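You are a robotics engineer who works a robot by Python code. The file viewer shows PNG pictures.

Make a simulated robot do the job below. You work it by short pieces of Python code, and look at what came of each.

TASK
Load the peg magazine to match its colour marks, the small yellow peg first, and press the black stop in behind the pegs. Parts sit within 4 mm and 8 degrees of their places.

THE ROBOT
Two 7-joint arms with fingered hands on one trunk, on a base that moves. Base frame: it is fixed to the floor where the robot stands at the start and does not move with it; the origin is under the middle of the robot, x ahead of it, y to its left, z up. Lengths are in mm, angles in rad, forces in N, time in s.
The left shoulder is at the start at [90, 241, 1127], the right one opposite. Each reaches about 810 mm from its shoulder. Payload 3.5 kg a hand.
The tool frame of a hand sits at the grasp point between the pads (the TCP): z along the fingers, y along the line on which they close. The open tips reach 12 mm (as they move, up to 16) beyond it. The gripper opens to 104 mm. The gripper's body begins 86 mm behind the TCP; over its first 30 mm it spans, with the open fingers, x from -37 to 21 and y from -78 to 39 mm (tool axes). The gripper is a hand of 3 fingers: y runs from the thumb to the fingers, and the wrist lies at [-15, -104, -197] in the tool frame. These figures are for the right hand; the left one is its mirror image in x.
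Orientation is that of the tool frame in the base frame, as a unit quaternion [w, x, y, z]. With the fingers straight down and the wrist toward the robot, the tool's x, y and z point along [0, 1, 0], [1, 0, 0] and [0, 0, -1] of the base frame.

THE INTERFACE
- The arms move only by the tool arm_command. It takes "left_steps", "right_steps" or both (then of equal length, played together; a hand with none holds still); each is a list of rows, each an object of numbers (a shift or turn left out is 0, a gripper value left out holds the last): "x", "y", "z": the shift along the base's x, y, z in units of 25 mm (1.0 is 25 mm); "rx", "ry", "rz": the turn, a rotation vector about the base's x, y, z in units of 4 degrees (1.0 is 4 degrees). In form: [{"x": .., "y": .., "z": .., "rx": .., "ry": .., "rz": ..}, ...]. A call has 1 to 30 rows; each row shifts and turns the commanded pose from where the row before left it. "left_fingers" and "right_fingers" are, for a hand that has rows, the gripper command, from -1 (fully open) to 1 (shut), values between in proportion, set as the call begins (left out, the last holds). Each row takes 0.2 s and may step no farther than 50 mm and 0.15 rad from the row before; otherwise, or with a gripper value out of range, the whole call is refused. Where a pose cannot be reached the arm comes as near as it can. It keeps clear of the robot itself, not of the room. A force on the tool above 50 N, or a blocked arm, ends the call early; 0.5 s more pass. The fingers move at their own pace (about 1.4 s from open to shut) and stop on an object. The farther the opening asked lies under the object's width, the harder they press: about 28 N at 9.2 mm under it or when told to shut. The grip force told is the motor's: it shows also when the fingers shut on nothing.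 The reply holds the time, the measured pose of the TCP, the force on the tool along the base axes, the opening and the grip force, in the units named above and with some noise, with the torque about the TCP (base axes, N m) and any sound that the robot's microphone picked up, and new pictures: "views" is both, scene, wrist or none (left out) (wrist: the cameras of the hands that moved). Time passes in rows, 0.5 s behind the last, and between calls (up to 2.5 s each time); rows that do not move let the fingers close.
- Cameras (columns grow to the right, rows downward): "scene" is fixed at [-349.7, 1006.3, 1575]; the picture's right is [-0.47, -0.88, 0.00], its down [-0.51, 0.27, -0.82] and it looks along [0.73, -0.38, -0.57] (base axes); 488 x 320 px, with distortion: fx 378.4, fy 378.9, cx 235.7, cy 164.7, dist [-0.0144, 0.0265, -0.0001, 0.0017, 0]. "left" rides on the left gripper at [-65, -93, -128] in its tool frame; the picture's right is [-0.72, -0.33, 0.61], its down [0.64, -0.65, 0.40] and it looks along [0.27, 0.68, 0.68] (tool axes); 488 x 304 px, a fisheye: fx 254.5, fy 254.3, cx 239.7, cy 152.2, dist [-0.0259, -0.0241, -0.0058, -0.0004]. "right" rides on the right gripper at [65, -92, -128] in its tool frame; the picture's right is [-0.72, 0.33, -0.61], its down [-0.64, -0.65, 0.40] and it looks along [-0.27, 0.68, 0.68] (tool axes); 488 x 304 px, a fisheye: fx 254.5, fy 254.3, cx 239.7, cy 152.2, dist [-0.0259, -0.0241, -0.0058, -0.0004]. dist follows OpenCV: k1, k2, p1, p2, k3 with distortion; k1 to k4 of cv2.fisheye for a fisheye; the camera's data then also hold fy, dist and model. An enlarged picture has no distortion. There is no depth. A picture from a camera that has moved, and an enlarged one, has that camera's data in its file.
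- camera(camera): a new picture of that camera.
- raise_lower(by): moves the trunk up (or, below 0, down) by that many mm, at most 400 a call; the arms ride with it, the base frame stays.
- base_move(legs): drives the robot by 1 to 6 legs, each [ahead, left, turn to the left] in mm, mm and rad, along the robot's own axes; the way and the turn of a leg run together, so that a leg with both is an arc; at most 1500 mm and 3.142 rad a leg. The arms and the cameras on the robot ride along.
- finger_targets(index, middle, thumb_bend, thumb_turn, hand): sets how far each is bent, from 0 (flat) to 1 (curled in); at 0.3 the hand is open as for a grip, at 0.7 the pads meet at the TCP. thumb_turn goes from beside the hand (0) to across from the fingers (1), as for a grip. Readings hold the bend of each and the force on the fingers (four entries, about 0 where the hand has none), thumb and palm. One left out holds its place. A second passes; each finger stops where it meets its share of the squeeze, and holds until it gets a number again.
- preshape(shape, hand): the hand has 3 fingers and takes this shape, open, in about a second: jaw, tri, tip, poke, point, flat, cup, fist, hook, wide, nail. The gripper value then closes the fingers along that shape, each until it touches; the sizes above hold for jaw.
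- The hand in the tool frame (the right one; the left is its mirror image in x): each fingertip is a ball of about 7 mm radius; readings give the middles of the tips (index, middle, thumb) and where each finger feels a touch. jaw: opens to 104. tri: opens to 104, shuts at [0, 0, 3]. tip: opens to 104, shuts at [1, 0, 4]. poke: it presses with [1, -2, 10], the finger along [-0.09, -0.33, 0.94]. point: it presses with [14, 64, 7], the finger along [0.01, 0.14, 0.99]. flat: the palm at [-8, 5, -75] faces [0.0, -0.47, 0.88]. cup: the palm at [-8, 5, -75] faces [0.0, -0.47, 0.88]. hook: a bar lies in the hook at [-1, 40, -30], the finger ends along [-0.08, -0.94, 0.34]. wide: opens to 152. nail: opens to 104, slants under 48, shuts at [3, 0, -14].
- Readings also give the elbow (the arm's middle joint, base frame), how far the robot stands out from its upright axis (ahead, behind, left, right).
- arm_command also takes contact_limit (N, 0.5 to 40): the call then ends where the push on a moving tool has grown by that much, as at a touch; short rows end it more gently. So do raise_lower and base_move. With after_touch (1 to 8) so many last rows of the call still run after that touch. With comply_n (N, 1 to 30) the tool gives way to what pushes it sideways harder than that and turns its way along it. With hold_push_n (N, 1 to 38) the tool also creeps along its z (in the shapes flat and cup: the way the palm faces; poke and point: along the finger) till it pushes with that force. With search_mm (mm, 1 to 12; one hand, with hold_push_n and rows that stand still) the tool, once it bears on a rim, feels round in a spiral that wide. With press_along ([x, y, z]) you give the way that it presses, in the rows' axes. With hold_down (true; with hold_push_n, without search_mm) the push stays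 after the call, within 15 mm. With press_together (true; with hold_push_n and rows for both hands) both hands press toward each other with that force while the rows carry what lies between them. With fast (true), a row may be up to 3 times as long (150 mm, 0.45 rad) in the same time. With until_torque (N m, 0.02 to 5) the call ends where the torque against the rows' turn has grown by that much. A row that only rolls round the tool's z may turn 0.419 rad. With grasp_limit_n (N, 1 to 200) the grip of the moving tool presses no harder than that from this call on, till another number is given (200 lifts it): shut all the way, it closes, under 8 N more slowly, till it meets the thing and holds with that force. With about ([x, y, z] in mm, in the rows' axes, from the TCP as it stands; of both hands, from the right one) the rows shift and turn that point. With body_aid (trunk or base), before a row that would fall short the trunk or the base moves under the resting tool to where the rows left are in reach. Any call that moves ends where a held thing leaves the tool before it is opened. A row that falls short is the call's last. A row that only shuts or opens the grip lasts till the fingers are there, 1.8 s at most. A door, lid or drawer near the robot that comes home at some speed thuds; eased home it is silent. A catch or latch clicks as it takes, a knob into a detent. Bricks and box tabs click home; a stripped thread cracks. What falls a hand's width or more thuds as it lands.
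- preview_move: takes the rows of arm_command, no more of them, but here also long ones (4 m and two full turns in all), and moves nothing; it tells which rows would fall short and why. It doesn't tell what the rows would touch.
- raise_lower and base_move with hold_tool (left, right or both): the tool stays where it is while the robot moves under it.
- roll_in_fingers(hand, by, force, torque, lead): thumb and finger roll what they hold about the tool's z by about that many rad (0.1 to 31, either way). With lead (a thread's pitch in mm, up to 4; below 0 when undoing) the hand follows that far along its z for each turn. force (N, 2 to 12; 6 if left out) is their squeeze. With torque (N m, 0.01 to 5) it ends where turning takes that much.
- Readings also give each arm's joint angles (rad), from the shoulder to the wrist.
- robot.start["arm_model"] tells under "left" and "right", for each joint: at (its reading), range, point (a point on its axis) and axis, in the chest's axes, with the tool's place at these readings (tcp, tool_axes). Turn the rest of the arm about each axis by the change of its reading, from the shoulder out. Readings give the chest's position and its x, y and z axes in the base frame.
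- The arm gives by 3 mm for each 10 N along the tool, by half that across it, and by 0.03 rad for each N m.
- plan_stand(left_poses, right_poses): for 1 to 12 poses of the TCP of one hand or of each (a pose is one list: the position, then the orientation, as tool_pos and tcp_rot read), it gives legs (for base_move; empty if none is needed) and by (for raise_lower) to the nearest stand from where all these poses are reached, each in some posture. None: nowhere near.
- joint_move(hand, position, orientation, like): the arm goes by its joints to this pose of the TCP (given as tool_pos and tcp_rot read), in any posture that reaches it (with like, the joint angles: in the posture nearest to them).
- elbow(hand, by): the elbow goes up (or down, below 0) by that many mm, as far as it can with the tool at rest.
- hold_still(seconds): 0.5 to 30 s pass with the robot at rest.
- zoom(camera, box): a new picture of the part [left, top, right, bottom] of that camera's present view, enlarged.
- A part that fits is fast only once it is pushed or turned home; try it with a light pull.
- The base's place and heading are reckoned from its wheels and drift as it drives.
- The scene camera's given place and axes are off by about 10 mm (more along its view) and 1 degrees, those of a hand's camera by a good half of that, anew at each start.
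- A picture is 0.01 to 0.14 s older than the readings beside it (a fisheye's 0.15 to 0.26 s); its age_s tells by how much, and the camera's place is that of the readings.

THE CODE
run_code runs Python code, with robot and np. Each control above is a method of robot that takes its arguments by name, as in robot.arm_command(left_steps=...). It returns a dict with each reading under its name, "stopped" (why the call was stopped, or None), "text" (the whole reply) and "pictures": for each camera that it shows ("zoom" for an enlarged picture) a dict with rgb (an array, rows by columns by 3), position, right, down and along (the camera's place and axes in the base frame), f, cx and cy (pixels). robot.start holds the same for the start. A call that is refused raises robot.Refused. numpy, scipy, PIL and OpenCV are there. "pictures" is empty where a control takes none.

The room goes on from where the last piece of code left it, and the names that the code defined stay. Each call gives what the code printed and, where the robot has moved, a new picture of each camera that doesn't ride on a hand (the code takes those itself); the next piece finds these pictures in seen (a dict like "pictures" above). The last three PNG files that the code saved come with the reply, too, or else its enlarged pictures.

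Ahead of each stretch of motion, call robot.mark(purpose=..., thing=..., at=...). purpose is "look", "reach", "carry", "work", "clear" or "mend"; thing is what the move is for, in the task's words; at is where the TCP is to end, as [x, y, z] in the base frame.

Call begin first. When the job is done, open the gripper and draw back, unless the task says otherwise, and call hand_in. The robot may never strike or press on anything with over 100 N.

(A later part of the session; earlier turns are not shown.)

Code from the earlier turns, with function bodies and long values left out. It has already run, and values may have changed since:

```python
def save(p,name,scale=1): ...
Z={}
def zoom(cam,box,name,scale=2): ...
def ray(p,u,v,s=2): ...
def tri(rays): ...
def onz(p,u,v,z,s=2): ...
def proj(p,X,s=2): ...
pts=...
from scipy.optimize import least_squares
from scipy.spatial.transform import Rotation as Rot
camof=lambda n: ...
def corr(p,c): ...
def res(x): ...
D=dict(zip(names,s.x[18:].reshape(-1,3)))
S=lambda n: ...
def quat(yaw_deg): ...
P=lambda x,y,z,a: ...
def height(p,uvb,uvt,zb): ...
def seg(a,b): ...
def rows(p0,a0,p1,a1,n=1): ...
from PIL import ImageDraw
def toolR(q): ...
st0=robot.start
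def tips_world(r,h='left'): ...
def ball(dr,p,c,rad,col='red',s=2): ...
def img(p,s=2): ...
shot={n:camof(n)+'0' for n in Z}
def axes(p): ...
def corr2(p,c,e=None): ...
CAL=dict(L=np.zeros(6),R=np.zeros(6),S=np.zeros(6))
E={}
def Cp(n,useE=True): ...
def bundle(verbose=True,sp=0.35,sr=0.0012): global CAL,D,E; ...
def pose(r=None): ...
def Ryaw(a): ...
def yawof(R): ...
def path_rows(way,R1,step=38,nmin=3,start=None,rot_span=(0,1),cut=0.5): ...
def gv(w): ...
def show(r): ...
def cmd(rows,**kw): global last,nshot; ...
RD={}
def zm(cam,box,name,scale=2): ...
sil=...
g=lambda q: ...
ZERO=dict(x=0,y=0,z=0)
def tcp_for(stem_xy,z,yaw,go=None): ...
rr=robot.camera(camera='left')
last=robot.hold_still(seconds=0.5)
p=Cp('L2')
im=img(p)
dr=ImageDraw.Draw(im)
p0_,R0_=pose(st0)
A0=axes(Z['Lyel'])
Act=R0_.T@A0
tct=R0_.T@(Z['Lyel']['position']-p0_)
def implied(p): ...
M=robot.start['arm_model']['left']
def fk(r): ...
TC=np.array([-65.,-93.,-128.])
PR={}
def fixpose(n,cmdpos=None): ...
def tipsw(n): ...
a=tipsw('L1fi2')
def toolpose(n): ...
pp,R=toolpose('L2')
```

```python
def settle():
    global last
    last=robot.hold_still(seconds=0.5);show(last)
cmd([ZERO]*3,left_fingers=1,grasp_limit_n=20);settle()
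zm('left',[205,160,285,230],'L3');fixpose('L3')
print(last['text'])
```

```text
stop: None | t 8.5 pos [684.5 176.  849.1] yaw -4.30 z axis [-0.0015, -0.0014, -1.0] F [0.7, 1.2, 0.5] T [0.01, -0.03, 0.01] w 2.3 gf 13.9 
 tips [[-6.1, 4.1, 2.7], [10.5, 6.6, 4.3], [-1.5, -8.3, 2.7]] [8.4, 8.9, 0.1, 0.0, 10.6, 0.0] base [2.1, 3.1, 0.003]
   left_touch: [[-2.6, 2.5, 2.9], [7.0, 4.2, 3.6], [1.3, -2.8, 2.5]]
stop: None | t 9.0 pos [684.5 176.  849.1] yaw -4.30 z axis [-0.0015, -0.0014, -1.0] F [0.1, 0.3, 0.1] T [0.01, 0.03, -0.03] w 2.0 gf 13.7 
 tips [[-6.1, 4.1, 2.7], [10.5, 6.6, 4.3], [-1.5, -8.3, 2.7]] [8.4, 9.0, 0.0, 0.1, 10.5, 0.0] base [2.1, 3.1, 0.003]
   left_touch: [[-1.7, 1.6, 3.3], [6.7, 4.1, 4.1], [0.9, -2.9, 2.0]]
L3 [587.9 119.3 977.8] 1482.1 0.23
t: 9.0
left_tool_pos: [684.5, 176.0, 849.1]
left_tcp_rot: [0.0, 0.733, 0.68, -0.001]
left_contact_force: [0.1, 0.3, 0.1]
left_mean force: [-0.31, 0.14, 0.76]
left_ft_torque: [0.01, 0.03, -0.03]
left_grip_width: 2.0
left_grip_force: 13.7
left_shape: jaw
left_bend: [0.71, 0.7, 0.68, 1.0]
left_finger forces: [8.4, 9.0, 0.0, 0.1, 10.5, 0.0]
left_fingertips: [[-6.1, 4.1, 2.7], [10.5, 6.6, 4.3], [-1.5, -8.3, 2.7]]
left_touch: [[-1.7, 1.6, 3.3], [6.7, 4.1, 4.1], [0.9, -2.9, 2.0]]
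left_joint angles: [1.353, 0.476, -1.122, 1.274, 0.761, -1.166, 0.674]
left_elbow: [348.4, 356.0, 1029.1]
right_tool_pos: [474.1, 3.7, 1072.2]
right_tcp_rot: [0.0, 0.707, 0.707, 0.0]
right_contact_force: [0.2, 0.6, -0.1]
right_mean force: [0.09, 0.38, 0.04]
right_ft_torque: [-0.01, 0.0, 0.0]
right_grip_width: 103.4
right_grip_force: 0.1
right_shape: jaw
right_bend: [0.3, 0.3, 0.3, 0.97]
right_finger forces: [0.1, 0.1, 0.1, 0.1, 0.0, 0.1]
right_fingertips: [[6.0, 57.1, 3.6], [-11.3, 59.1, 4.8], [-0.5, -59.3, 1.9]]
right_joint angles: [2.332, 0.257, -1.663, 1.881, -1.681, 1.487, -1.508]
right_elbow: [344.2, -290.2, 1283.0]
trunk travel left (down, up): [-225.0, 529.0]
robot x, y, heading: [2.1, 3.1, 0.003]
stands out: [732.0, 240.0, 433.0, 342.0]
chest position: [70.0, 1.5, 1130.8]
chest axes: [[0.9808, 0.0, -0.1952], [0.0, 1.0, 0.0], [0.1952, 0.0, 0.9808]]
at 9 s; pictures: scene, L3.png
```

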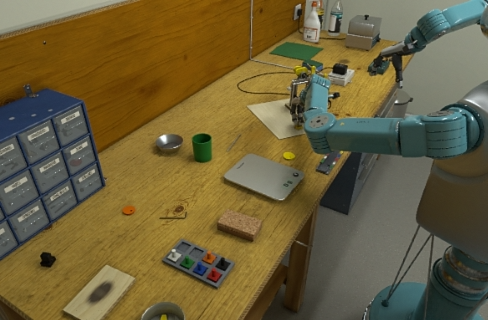

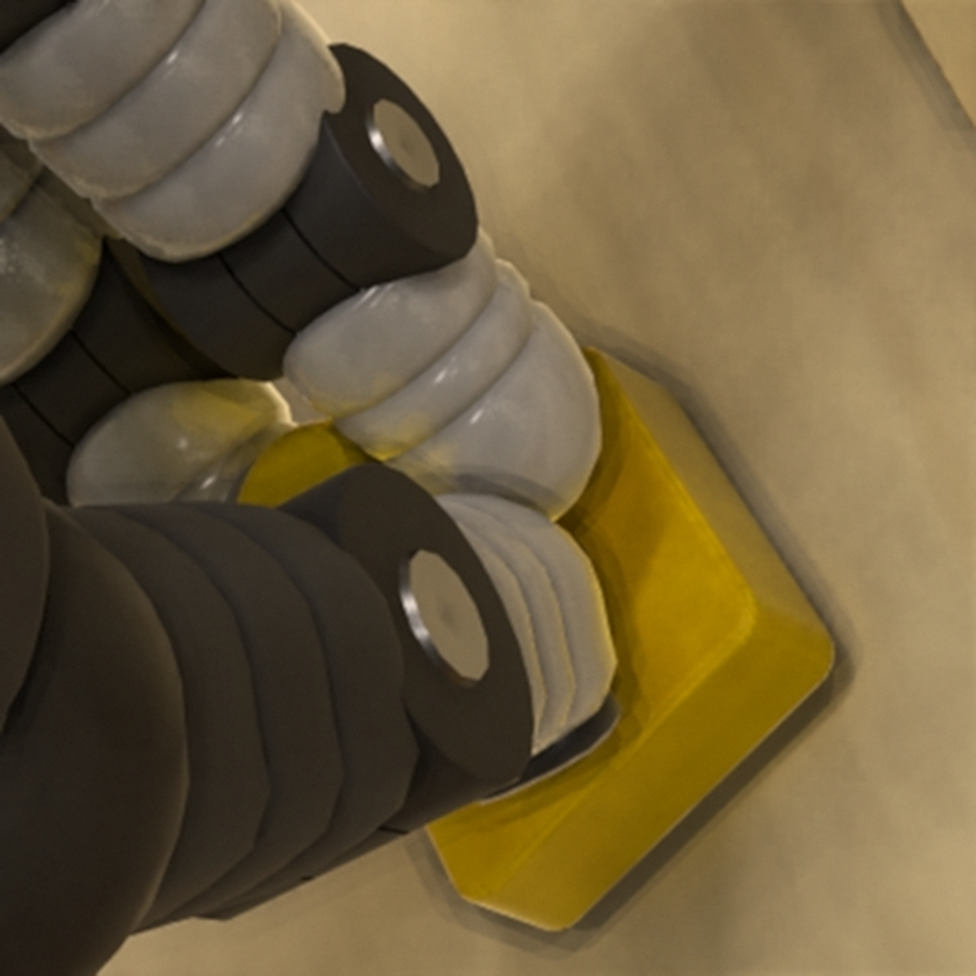

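```python
from scipy.ndimage import map_coordinates,gaussian_filter
def snap(n,a,b,N=8,w=7):
    I=gaussian_filter(Z[n]['rgb'].astype(float),(0.6,0.6,0))
    a=np.array(a,float);b=np.array(b,float);t=(b-a)/np.linalg.norm(b-a);nn=np.array([-t[1],t[0]])
    ss=np.arange(-w,w+.01,0.25);out=[]
    for f in (np.arange(N)+.5)/N:
        c=a+(b-a)*f;prof=0
        for o in(-3,0,3):
            q=(c+o*t+ss[:,None]*nn+0.5)/2-0.5
            prof=prof+np.array([map_coordinates(I[...,k],[q[:,1],q[:,0]],order=1,mode='nearest') for k in range(3)])
        g=np.linalg.norm(prof[:,8:]-prof[:,:-8],axis=0);i=g.argmax();out.append(c+ss[i+4]*nn)
    return out
def sdbox(P,h,r):
    q=np.abs(P)-(h-r);return np.linalg.norm(np.maximum(q,0),axis=-1)+np.minimum(q.max(-1),0)-r
def sdcyl(P,rad,z0,z1,r):
    q=np.stack([np.hypot(P[...,0],P[...,1])-rad+r,np.abs(P[...,2]-(z0+z1)/2)-(z1-z0)/2+r],-1)
    return np.linalg.norm(np.maximum(q,0),axis=-1)+np.minimum(q.max(-1),0)-r
TS=np.arange(-28,28,0.2)
def raysdf(o,d,c,R,f):
    o=(o-c)@R;d=d@R;t0=-((o-np.array([0,0,12]))*d).sum(1)
    P=o[:,None]+d[:,None]*(t0[:,None]+TS)[...,None];return f(P).min(1)
def rays(p,uvs):
    rs=[ray(p,*uv) for uv in uvs];return np.array([r[0] for r in rs]),np.array([r[1] for r in rs])
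def obsl(n,lines,N=6,w=7): return [q for a,b in lines for q in snap(n,a,b,N,w)]
def obsp(n,poly,w=6): return [q for a,b in zip(poly[:-1],poly[1:]) for q in snap(n,a,b,1,w)]
OB={
'L1peg':(obsl('L1peg',[((143,520),(226,703)),((250,723),(295,739)),((320,734),(548,573)),((550,533),(420,308)),((405,293),(368,270)),((335,271),(222,359))]),
         obsl('L1peg',[((195,355),(215,364)),((150,496),(270,556))],3)+obsp('L1peg',[(175,349),(145,349),(120,360),(100,385),(90,420),(95,455),(110,478)])),
'L2':(obsl('L2',[((352,625),(392,730)),((705,793),(830,700)),((838,650),(700,388)),((685,372),(625,338)),((595,337),(448,455))]),
         obsl('L2',[((375,428),(435,456)),((310,596),(345,614))],3)+obsp('L2',[(360,422),(325,421),(295,437),(270,468),(258,510),(262,550),(280,578)])),
'Ryel':(obsl('Ryel',[((378,497),(485,438)),((363,541),(493,658)),((510,656),(613,592)),((626,554),(570,502))]),
         obsl('Ryel',[((503,435),(480,490)),((578,470),(566,495))],3)+obsp('Ryel',[(508,424),(522,415),(542,414),(562,422),(578,440),(582,455)],4)),
'Lyel':(obsl('Lyel',[((325,581),(368,547)),((335,618),(393,654)),((408,651),(502,571)),((493,533),(432,501))]),
         obsl('Lyel',[((357,510),(370,545)),((409,490),(414,500))],3)+obsp('Lyel',[(354,500),(358,485),(372,473),(390,469),(403,475)],4))}
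def pegres(p,ob,c,R,dm):
    r=list(raysdf(*rays(p,ob[0]),c,R,lambda P:sdbox(P-[0,0,dm[2]/2],np.array(dm[:3])/2,dm[5])))
    if len(ob[1]): r+=list(raysdf(*rays(p,ob[1]),c,R,lambda P:sdcyl(P,dm[3],4,dm[4],1.0)))
    return np.array(r)
def f(x):
    R=Rot.from_euler('z',x[3],degrees=True).as_matrix()
    return np.concatenate([pegres(Cp(n),OB[n],x[:3]+x[10+3*i:13+3*i],R,x[4:10])/0.08 for i,n in enumerate(OB)]+[x[10:]/0.15])
s=least_squares(f,np.r_[686.7,178.8,822.8,-4.2,26,26,8.5,5,29,1,np.zeros(12)],loss='soft_l1',diff_step=None,x_scale='jac')
print(s.x[:10],np.sqrt(np.mean(s.fun**2))*.08,s.x[10:])
```

```text
[686.15 178.6  822.07  -4.15  26.92  27.02  11.7    5.06  31.21   4.  ] 0.18195525665008042 [ 0.18 -0.04  0.15 -0.06 -0.16  0.4  -0.01  0.   -0.18 -0.06  0.91 -0.25]
at 9 s; pictures: none, as the robot has not moved
```

```python
def f(x):
    R=Rot.from_euler('z',x[3],degrees=True).as_matrix()
    return np.concatenate([pegres(Cp(n),OB[n],x[:3]+x[9+3*i:12+3*i],R,np.r_[x[4:9],1.0])/(0.08 if i<2 else .2) for i,n in enumerate(OB)]+[x[9:]/0.15])
s=least_squares(f,np.r_[686.7,178.8,822.8,-4.2,26,26,8.5,5,29,np.zeros(12)],loss='soft_l1',x_scale='jac')
print(s.x[:9],np.sqrt(np.mean(s.fun**2))*.08,s.x[9:])
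def drawbox(dr,p,c,R,dm,col='lime',z0=0):
    h=np.array(dm[:2])/2;V=[np.array([sx*h[0],sy*h[1],z]) for z in(z0,z0+dm[2]) for sx,sy in((-1,-1),(1,-1),(1,1),(-1,1))]
    U=[tuple(proj(p,c+R@v)) for v in V]
    for i in range(4):
        for a,b in((i,(i+1)%4),(4+i,4+(i+1)%4),(i,i+4)): dr.line([U[a],U[b]],fill=col)
def drawpeg(dr,p,c,R,dm,col='lime'):
    drawbox(dr,p,c,R,dm,col)
    for z in(dm[2],dm[4]): dr.line([tuple(proj(p,c+R@[dm[3]*np.cos(t),dm[3]*np.sin(t),z])) for t in np.linspace(0,6.284,30)],fill=col)
def dots(dr,uvs,col='red'):
    for u in uvs: dr.ellipse([u[0]-2,u[1]-2,u[0]+2,u[1]+2],fill=col)
for i,n in enumerate(list(OB)[:3]):
    p=Cp(n);im=img(p);dr=ImageDraw.Draw(im);drawpeg(dr,p,s.x[:3]+s.x[9+3*i:12+3*i],Rot.from_euler('z',s.x[3],degrees=True).as_matrix(),s.x[4:9]);dots(dr,OB[n][0]+OB[n][1]);im.save(f'o{i}.png')
```

```text
[686.91 178.92 821.39  -4.02  25.18  25.69  10.75   5.15  31.03] 0.1161137276870328 [-0.   -0.08  0.08  0.02 -0.02  0.15 -0.02 -0.04 -0.13  0.    0.26 -0.09]
at 9 s; pictures: o0.png, o1.png, o2.png
```

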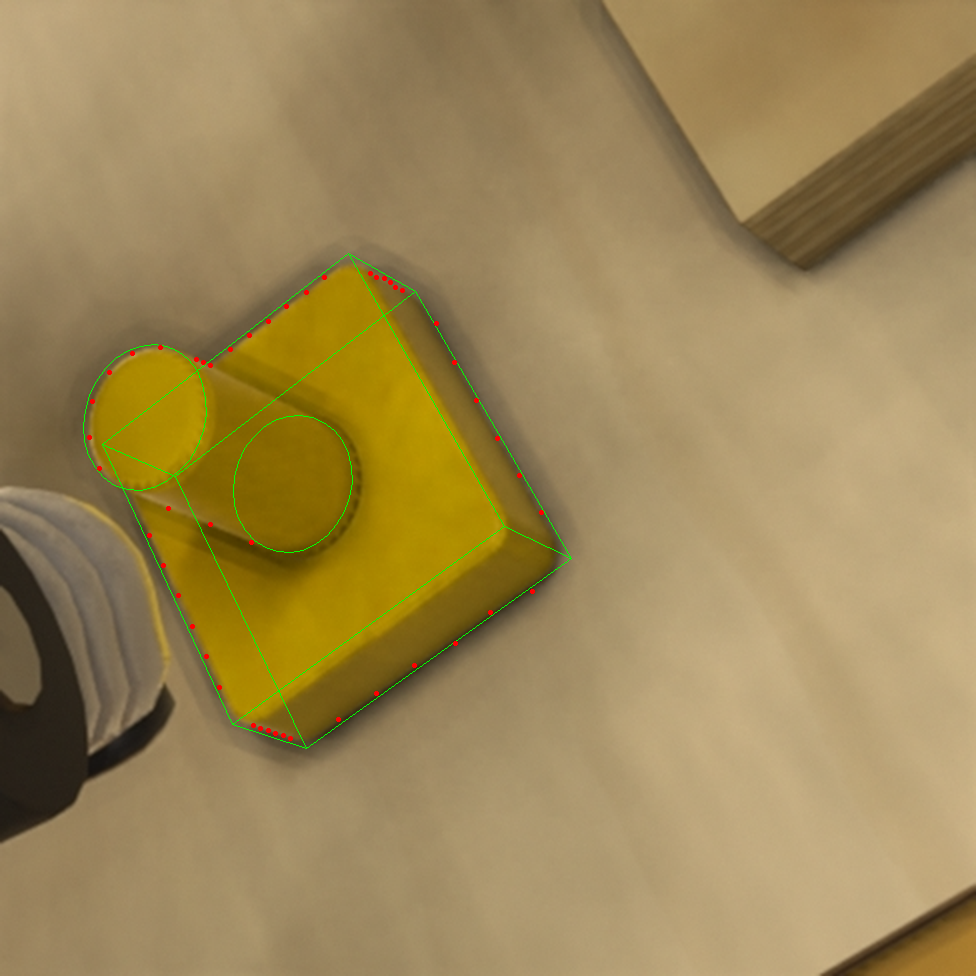

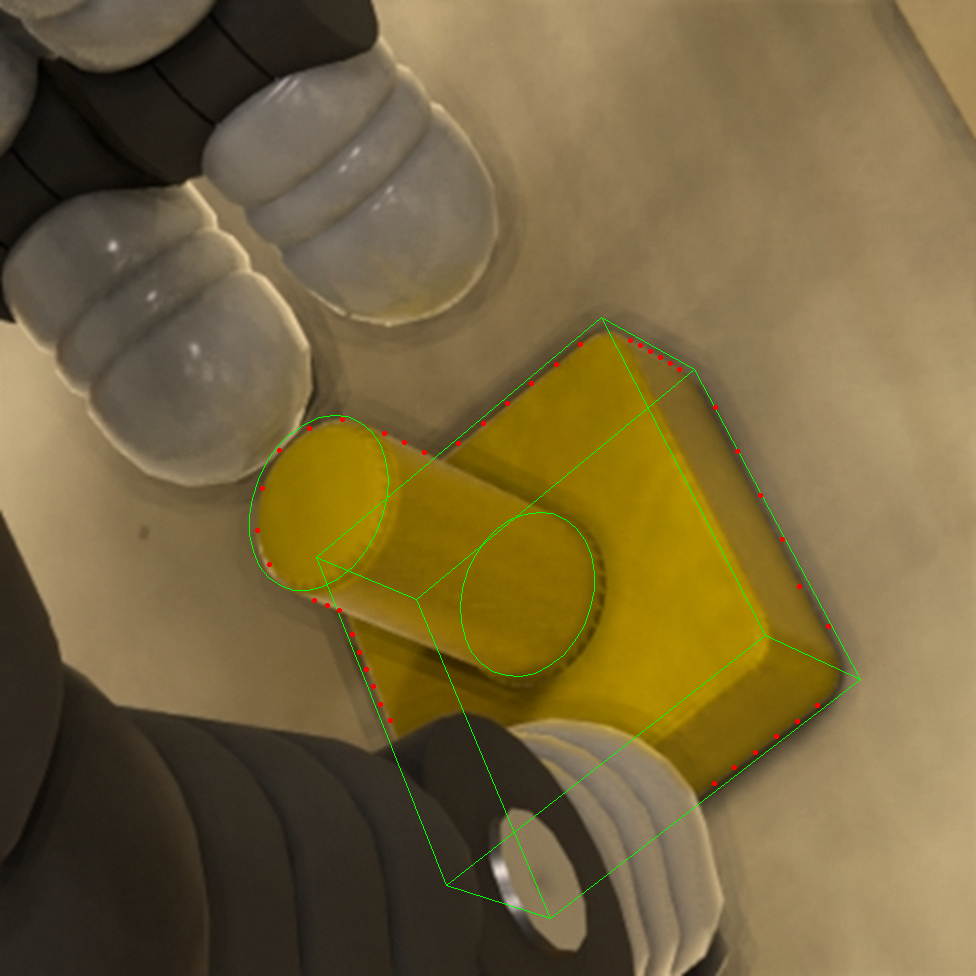

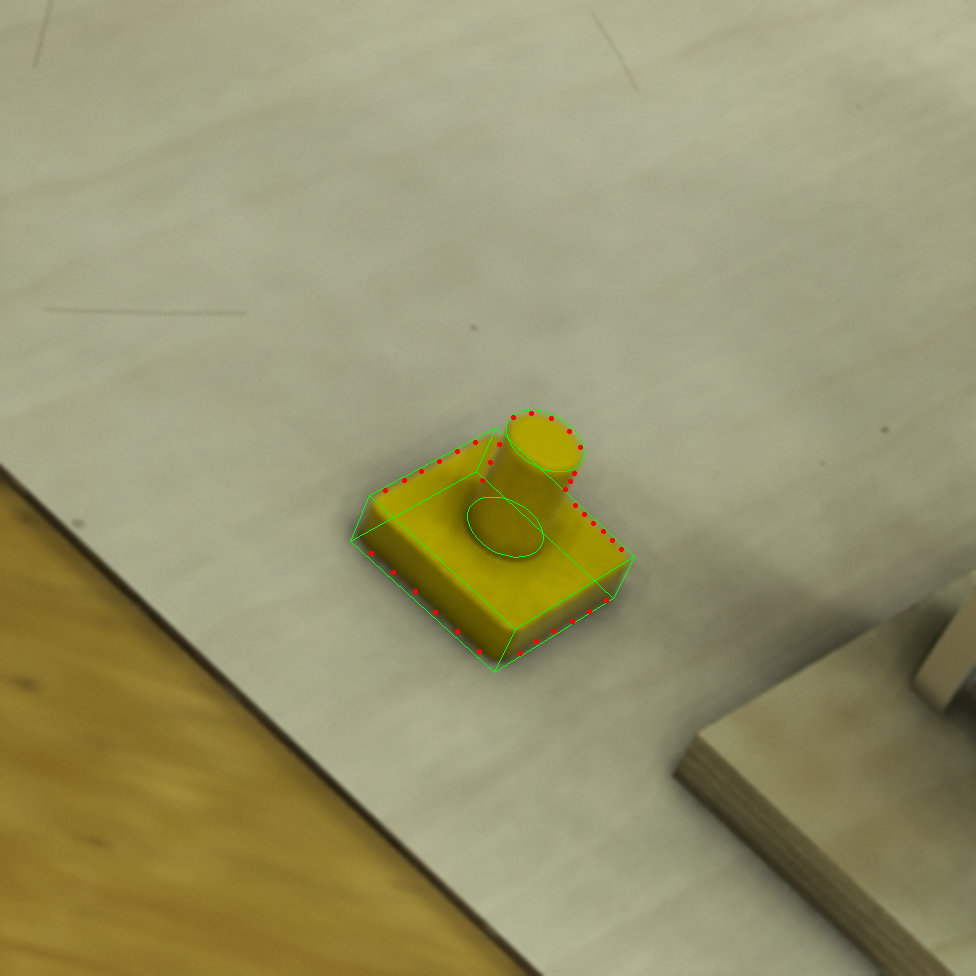

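```python
def planehit(p,uvs,c,R,z):
    o,d=rays(p,uvs);o=(o-c)@R;d=d@R;return o+d*((z-o[:,2])/d[:,2])[:,None]
def pegres2(p,ob,c,R,dm):
    r=list(pegres(p,ob,c,R,dm));k=0.3*dm[5]
    for ax_,sg,uvs in ob[2]:
        r+=list((planehit(p,uvs,c,R,dm[2]-k)[:,ax_]-sg*(dm[ax_]/2-k))*0.4)
    if len(ob)>3 and len(ob[3]):
        H=planehit(p,ob[3],c,R,dm[2]);r+=list(np.hypot(H[:,0],H[:,1])-dm[3])
    return np.array(r)
lin=lambda a,b,N=5:[np.array(a)+(np.array(b)-np.array(a))*f for f in np.linspace(0,1,N)]
OB['L1peg']=OB['L1peg'][:2]+([(1,-1,lin((380,292),(501,510))),(0,-1,lin((265,716),(495,548)))],[(345,432),(358,460),(361,485),(355,515),(338,540),(312,556)])
OB['L2']=OB['L2'][:2]+([(1,-1,lin((640,365),(763,615))),(0,-1,lin((670,735),(760,665)))],[(590,530),(603,565),(605,595),(597,630),(575,662),(545,682)])
OB['Ryel']=OB['Ryel'][:2]+([(0,-1,lin((378,508),(503,628))),(1,-1,lin((520,631),(622,568)))],[(467,520),(478,545),(500,558),(522,560),(542,549)])
OB['Lyel']=OB['Lyel'][:2]+([],[])
def f(x):
    R=Rot.from_euler('z',x[3],degrees=True).as_matrix()
    return np.concatenate([pegres2(Cp(n),OB[n],x[:3]+x[10+3*i:13+3*i],R,x[4:10])/(0.08 if i<2 else .2) for i,n in enumerate(OB)]+[x[10:]/0.15,[(x[9]-1)/.2]])
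s=least_squares(f,np.r_[686.7,178.8,822.8,-4.2,26,26,8.5,5,29,1,np.zeros(12)],loss='soft_l1',x_scale='jac')
print(s.x[:10],np.sqrt(np.mean(s.fun**2))*.08,s.x[10:]);DM=s.x[4:10].copy();ypeg=s.x[:4].copy()
# camera in the tool frame
def camtool(n):
    q=dict(Z[n]);c=CAL['L'];A=Act@Rot.from_rotvec(c[3:]).as_matrix();q['position']=TC+Act@c[:3];q['right'],q['down'],q['along']=A.T;return q
R00=Ryaw(0).T   # upright peg, square to the hand, in the tool frame
def fitpeg(n,ob,x0=(2,0,26,0,0,0),dm=None,name='o.png',tiltsd=5,stemprior=None):
    dm=DM if dm is None else dm;q=camtool(n)
    Rf=lambda x:R00@Rot.from_rotvec(np.radians(x[3:6])).as_matrix()
    def f(x):
        r=list(pegres2(q,ob,x[:3],Rf(x),dm)/0.08)+[x[3]/tiltsd,x[4]/tiltsd]
        if stemprior is not None: r+=list(((x[:3]+Rf(x)@[0,0,23])[:2]-stemprior)/0.7)
        return np.array(r)
    s=least_squares(f,np.array(x0,float),loss='soft_l1',x_scale='jac');x=s.x
    sd=np.sqrt(np.diag(np.linalg.inv(s.jac.T@s.jac)))
    print('foot in tool',x[:3],'rot(fwd,left,up)',x[3:],'sd',sd,'rms',np.sqrt(np.mean(s.fun**2))*.08,'stem@grip',x[:3]+Rf(x)@[0,0,23])
    im=img(q);dr=ImageDraw.Draw(im);drawpeg(dr,q,x[:3],Rf(x),dm);dots(dr,list(ob[0])+list(ob[1])+[u for e in ob[2] for u in e[2]]);im.save(name)
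    return x[:3],Rf(x)
fitpeg('L2',OB['L2'],name='o1.png')
ob=(obsl('L3',[((605,353),(675,395)),((692,414),(826,633)),((822,682),(580,917)),((540,927),(472,903)),((455,882),(430,835))]),
    obsp('L3',[(241,494),(252,468),(272,445),(298,428),(328,422)]),[(1,-1,lin((628,395),(748,590))),(0,-1,lin((505,890),(738,645)))])
cI,RI=fitpeg('L3',ob)
```

```text
[686.76 178.85 822.77  -4.07  25.62  25.75   8.57   5.2   29.79  -0.81] 0.1558602045572859 [ 0.05 -0.07 -0.01 -0.05 -0.03  0.14 -0.01 -0.05 -0.06  0.02  0.44 -0.06]
foot in tool [ 2.42  1.   25.5 ] rot(fwd,left,up) [0.45 0.3  2.08] sd [0.13 0.18 0.27 0.14 0.16 0.22] rms 0.153548616441015 stem@grip [2.24 1.13 2.5 ]
foot in tool [ 2.7  -0.17 24.34] rot(fwd,left,up) [-0.95  3.12  7.37] sd [0.12 0.15 0.25 0.16 0.16 0.31] rms 0.17439683417237745 stem@grip [3.16 1.05 1.38]
at 9 s; pictures: o1.png, o.png
```

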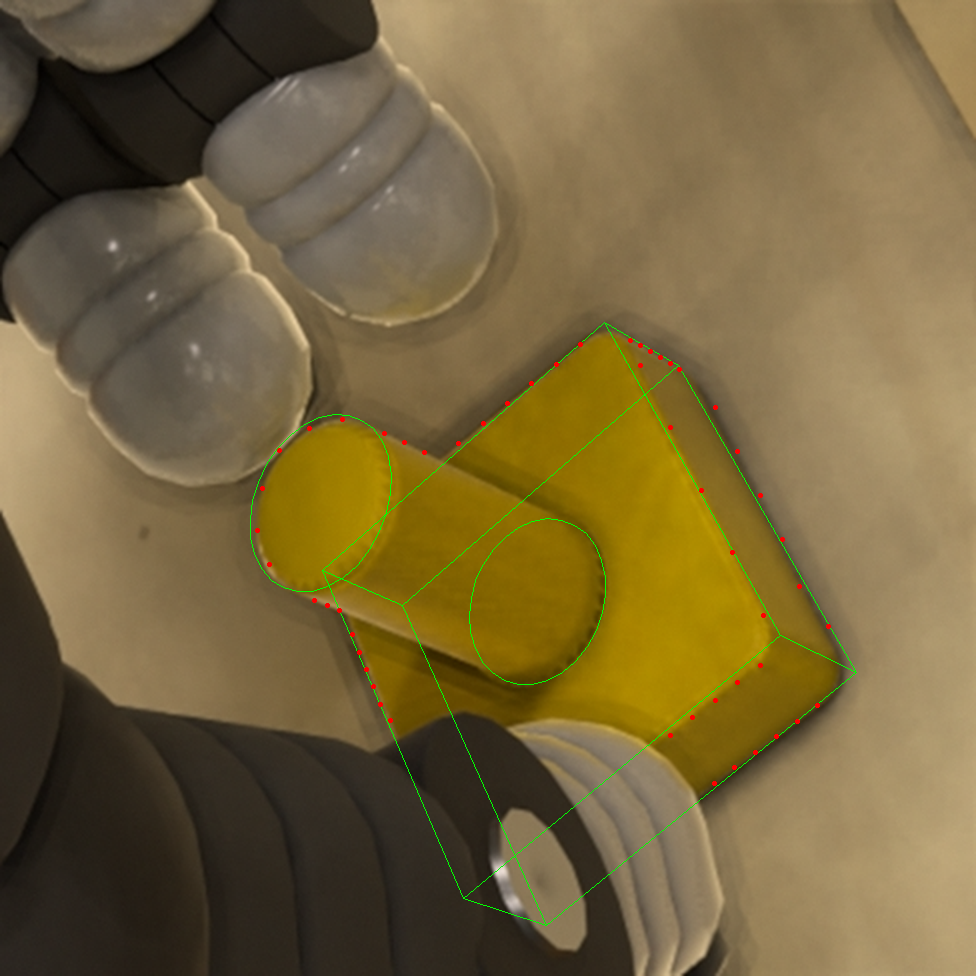

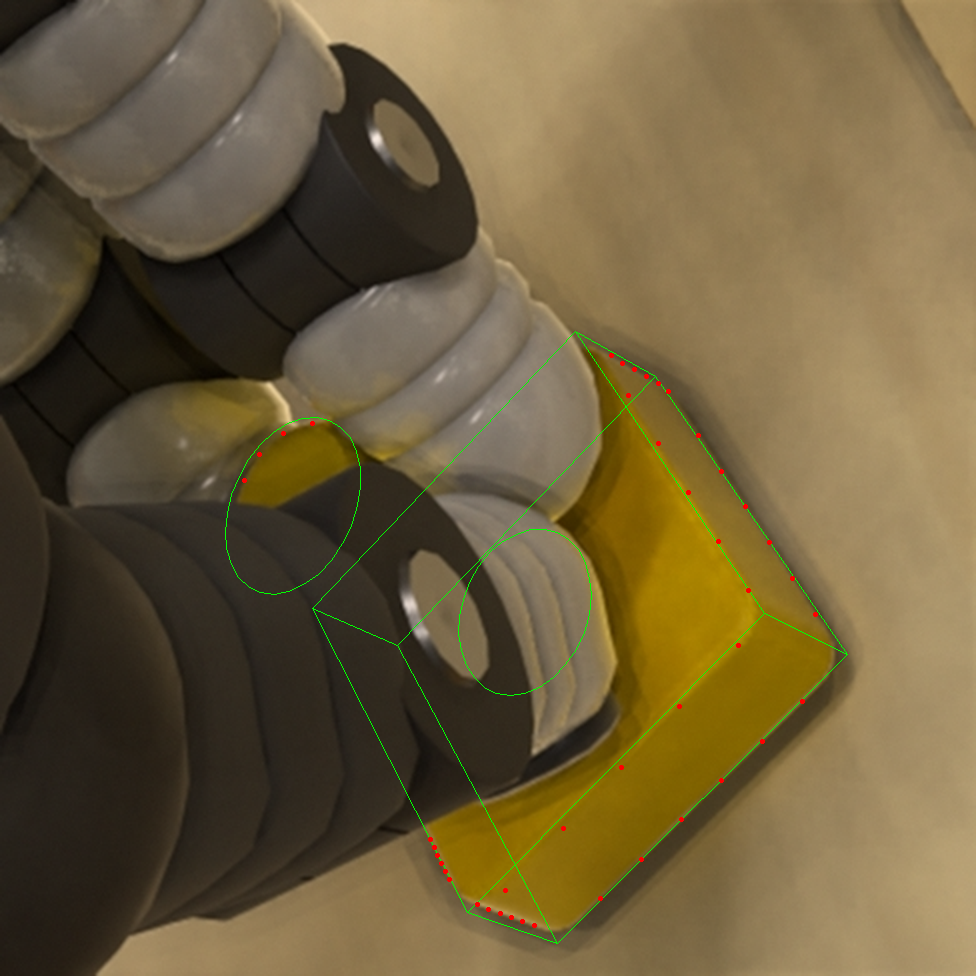

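```python
def sdbox2(P,h,rv,re):
    q=np.abs(P[...,:2])-(h[:2]-rv);d=np.linalg.norm(np.maximum(q,0),axis=-1)+np.minimum(q.max(-1),0)-rv
    q=np.stack([d+re,np.abs(P[...,2])-h[2]+re],-1)
    return np.linalg.norm(np.maximum(q,0),axis=-1)+np.minimum(q.max(-1),0)-re
TS=np.arange(-30,30,0.1)
def pegres(p,ob,c,R,dm):
    r=list(raysdf(*rays(p,ob[0]),c,R,lambda P:sdbox2(P-[0,0,dm[2]/2],np.array(dm[:3])/2,dm[6],dm[5])))
    if len(ob[1]): r+=list(raysdf(*rays(p,ob[1]),c,R,lambda P:sdcyl(P,dm[3],4,dm[4],1.0)))
    return np.array(r)
def f(x):
    R=Rot.from_euler('z',x[3],degrees=True).as_matrix()
    return np.concatenate([pegres2(Cp(n),OB[n],x[:3]+x[11+3*i:14+3*i],R,x[4:11])/(0.08 if i<2 else .2) for i,n in enumerate(OB)]+[x[11:]/0.15,[(x[9]-.8)/.05,(x[10]-1.5)/.5]])
def lsq(f,x0,h=0.02,**k):
    def J(x):
        return np.array([(f(x+h*e)-f(x-h*e))/(2*h) for e in np.eye(len(x))]).T
    return least_squares(f,np.array(x0,float),jac=J,loss='soft_l1',x_scale='jac',max_nfev=40,**k)
s=lsq(f,np.r_[686.7,178.8,822.8,-4.2,26,26,8.5,5,29,.8,1.5,np.zeros(12)])
print(s.x[:11],np.sqrt(np.mean(s.fun**2))*.08,s.x[11:]);DM=s.x[4:11].copy();ypeg=s.x[:4].copy()
R=Rot.from_euler('z',s.x[3],degrees=True).as_matrix()
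print(pegres2(Cp('L2'),OB['L2'],s.x[:3]+s.x[14:17],R,DM))
print(pegres2(Cp('L1peg'),OB['L1peg'],s.x[:3]+s.x[11:14],R,DM))
```

```text
[686.99 178.96 822.73  -4.29  26.52  26.51   8.22   5.21  29.53   0.73   2.94] 0.10357964413859899 [-0.01 -0.04 -0.03 -0.04 -0.02  0.22  0.02 -0.07 -0.07  0.02  0.22 -0.03]
[ 0.13  0.13  0.12  0.11  0.09 -0.14 -0.04 -0.03 -0.04  0.01  0.02  0.02  0.19 -0.24  0.15  0.21  0.26  0.3  -0.14 -0.07 -0.03 -0.01  0.01 -0.02
  0.02  0.03  0.09  0.1   0.12  0.14 -0.06 -0.04 -0.05 -0.03 -0.05 -0.04 -0.02 -0.01  0.22  0.   -0.08 -0.24 -0.04 -0.01  0.02  0.04  0.07 -0.03
 -0.02 -0.02 -0.02 -0.02  0.25 -0.03  0.01  0.13  0.15  0.2 ]
[-0.02 -0.04 -0.1  -0.13 -0.11 -0.06  0.05  0.08  0.06  0.09  0.07  0.08 -0.14 -0.11 -0.14  0.29 -0.11  0.4  -0.03 -0.07 -0.08  0.01 -0.03  0.25
 -0.05 -0.12 -0.03  0.05 -0.24 -0.2   0.02 -0.05  0.05  0.    0.03  0.04  0.02  0.01  0.05 -0.04 -0.08 -0.06  0.02  0.07  0.06  0.07  0.04  0.
 -0.01  0.01  0.03  0.05  0.06  0.04  0.05  0.07  0.09  0.1   0.25  0.05  0.06  0.15  0.15  0.15]
at 9 s; pictures: none, as the robot has not moved
```

```python
DM=np.array([26.1,26.1,8.3,5.15,29.4,0.8,2.2])
def fitpeg(n,ob,x0=(2,0,26,0,0,0),dm=None,name='o.png',tiltsd=5,stemprior=None):
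    dm=DM if dm is None else dm;q=camtool(n)
    Rf=lambda x:R00@Rot.from_rotvec(np.radians(x[3:6])).as_matrix()
    def f(x):
        r=list(pegres2(q,ob,x[:3],Rf(x),dm)/0.08)+[x[3]/tiltsd,x[4]/tiltsd]
        if stemprior is not None: r+=list(((x[:3]+Rf(x)@[0,0,23])[:2]-stemprior)/0.5)
        return np.array(r)
    s=lsq(f,x0);x=s.x
    sd=np.sqrt(np.diag(np.linalg.inv(s.jac.T@s.jac)))
    print('foot in tool',x[:3],'rot(fwd,left,up)',x[3:],'sd',sd,'rms %.3f'%(np.sqrt(np.mean(s.fun**2))*.08),'stem@grip',x[:3]+Rf(x)@[0,0,23])
    im=img(q);dr=ImageDraw.Draw(im);drawpeg(dr,q,x[:3],Rf(x),dm);dots(dr,list(ob[0])+list(ob[1])+[u for e in ob[2] for u in e[2]]);im.save(name)
    return x[:3],Rf(x)
fitpeg('L2',OB['L2']);cI,RI=fitpeg('L3',ob)
ax=D['Ytop']-D['Gtop']+D['Ylow']-D['Glow'];ax[2]=0;ax/=np.linalg.norm(ax);nx=np.array([-ax[1],ax[0],0]);myaw=np.degrees(np.arctan2(nx[1],nx[0]))
O=(D['inA']+D['inB'])/2;O[2]=D['Glow'][2];print(O,myaw)
Rz=lambda a:Rot.from_euler('z',a,degrees=True).as_matrix()
Rt=Ryaw(myaw-6.5)
T=O+ax*15+[0,0,17]-Rt@cI;print(T)
p0,_=pose()
rw=path_rows([p0+[0,0,45],T+[30,-10,28],T],Rt,step=32,rot_span=(0.2,0.95))
print(len(rw),robot.preview_move(left_steps=rw)['text'])
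robot.mark(purpose='carry',thing='small yellow peg',at=T.tolist())
cmd(rw);settle();CM=T.copy()
save(robot.camera(camera='left')['pictures']['left'],'l.png',2)
zm('left',[215,160,315,260],'L4');fixpose('L4',CM)
```

```text
foot in tool [ 1.69  0.22 23.73] rot(fwd,left,up) [ 0.57 -0.46  0.75] sd [0.11 0.15 0.2  0.16 0.21 0.32] rms 0.130 stem@grip [1.46 0.04 0.73]
foot in tool [ 2.29 -0.89 23.45] rot(fwd,left,up) [-1.06  4.03  6.7 ] sd [0.12 0.16 0.3  0.37 0.41 0.21] rms 0.092 stem@grip [2.81 0.7  0.51]
[416.21 281.3  824.32] 30.63386276614265
[425.6  266.67 864.77]
12 every row is in reach
left fingertips at the last pose, as now bent (base frame): [[432.0, 263.0, 861.0], [427.0, 279.0, 860.0], [419.0, 263.0, 862.0]]
stop: stopped in row 8 (left hand): the held thing left the tool; the commanded pose is now the measured one | t 10.9 pos [562.1 219.  891.9] yaw 7.29 z axis [0.004, 0.0045, -1.0] F [0.5, -0.2, -0.2] T [0.02, -0.01, 0.0] w 0.2 gf 19.1 
 tips [[-2.7, 1.0, 1.2], [11.2, -1.0, 2.0], [-0.2, -4.1, 1.0]] [0.1, 0.0, 0.0, 0.0, 0.0, 0.0] base [2.2, 3.0, 0.003]
stop: None | t 11.4 pos [562.9 221.1 892.1] yaw 7.22 z axis [0.0055, 0.0032, -1.0] F [-0.4, -0.2, 0.4] T [0.01, 0.0, 0.02] w 0.2 gf 20.5 
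 tips [[-6.9, 1.3, 3.4], [11.2, -1.0, 2.0], [-1.3, -1.6, 0.4]] [0.0, 0.0, 0.0, 0.0, 0.0, 0.0] base [2.1, 3.1, 0.003]
L4 [ 477.2  143.1 1020.6] 1108.4 0.241
at 11 s; pictures: scene, o.png, l.png, L4.png
```

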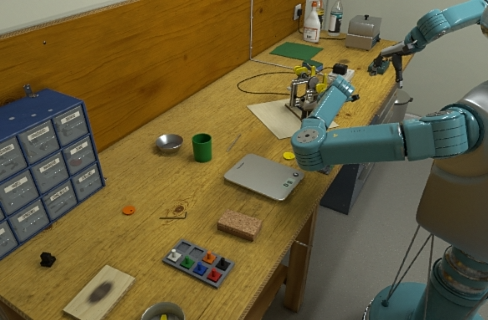

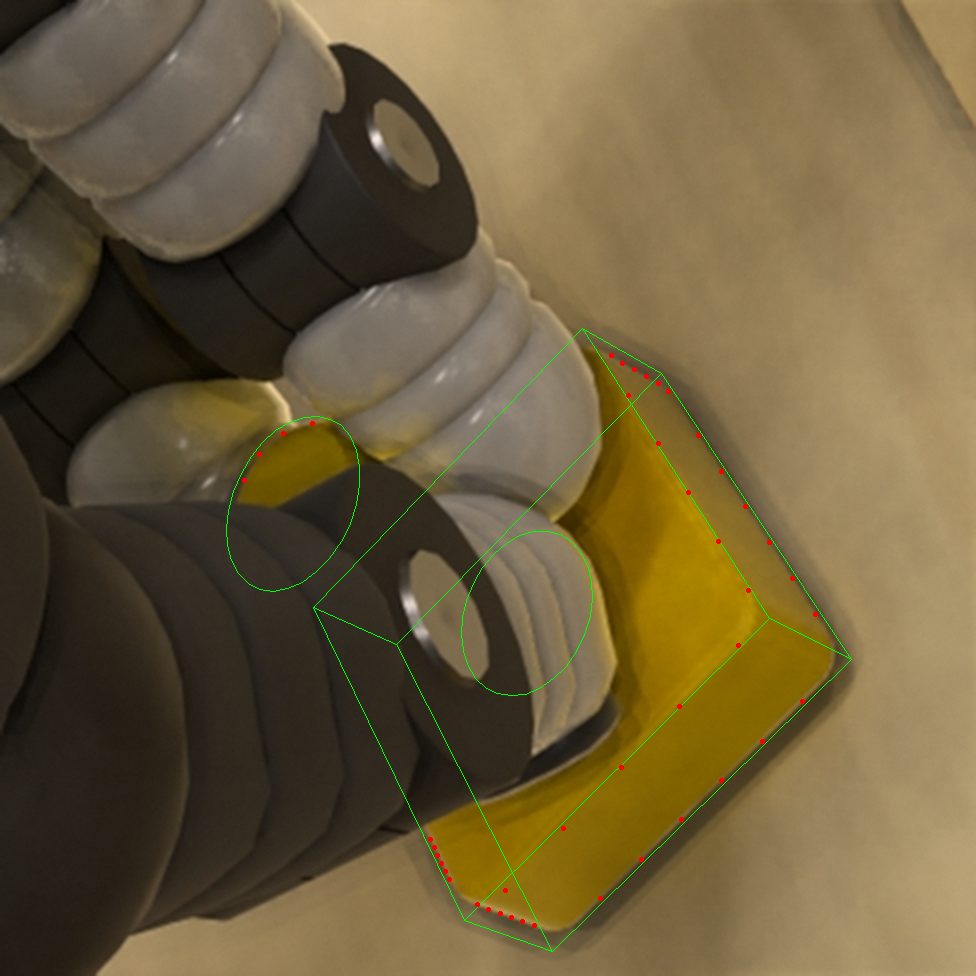

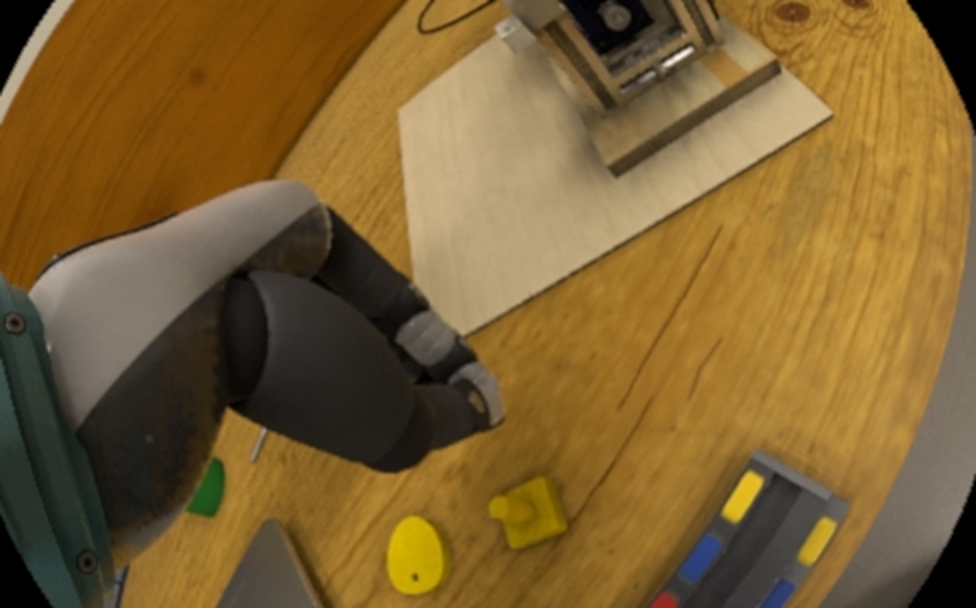

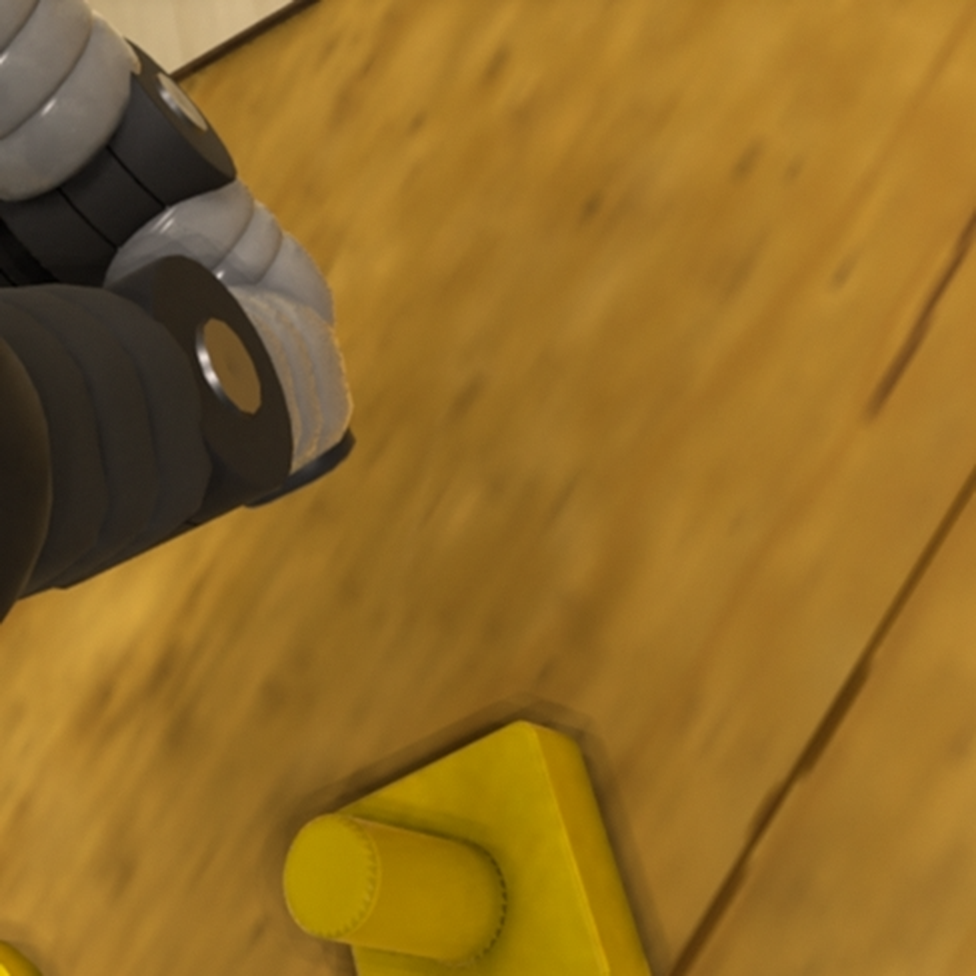

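```python
fixpose('L4')
zm('left',[235,228,295,288],'L4p');fixpose('L4p')
zm('left',[320,215,435,304],'L4m');fixpose('L4m')
zm('right',[30,85,90,135],'R4p')
```

```text
L4p [ 477.2  143.1 1020.6] 1609.2 0.241
L4m [ 477.2  143.1 1020.6] 485.5 0.241
R4p [ 381.3   70.6 1202.1] 930.0 0.181
at 11 s; pictures: L4p.png, L4m.png, R4p.png
```

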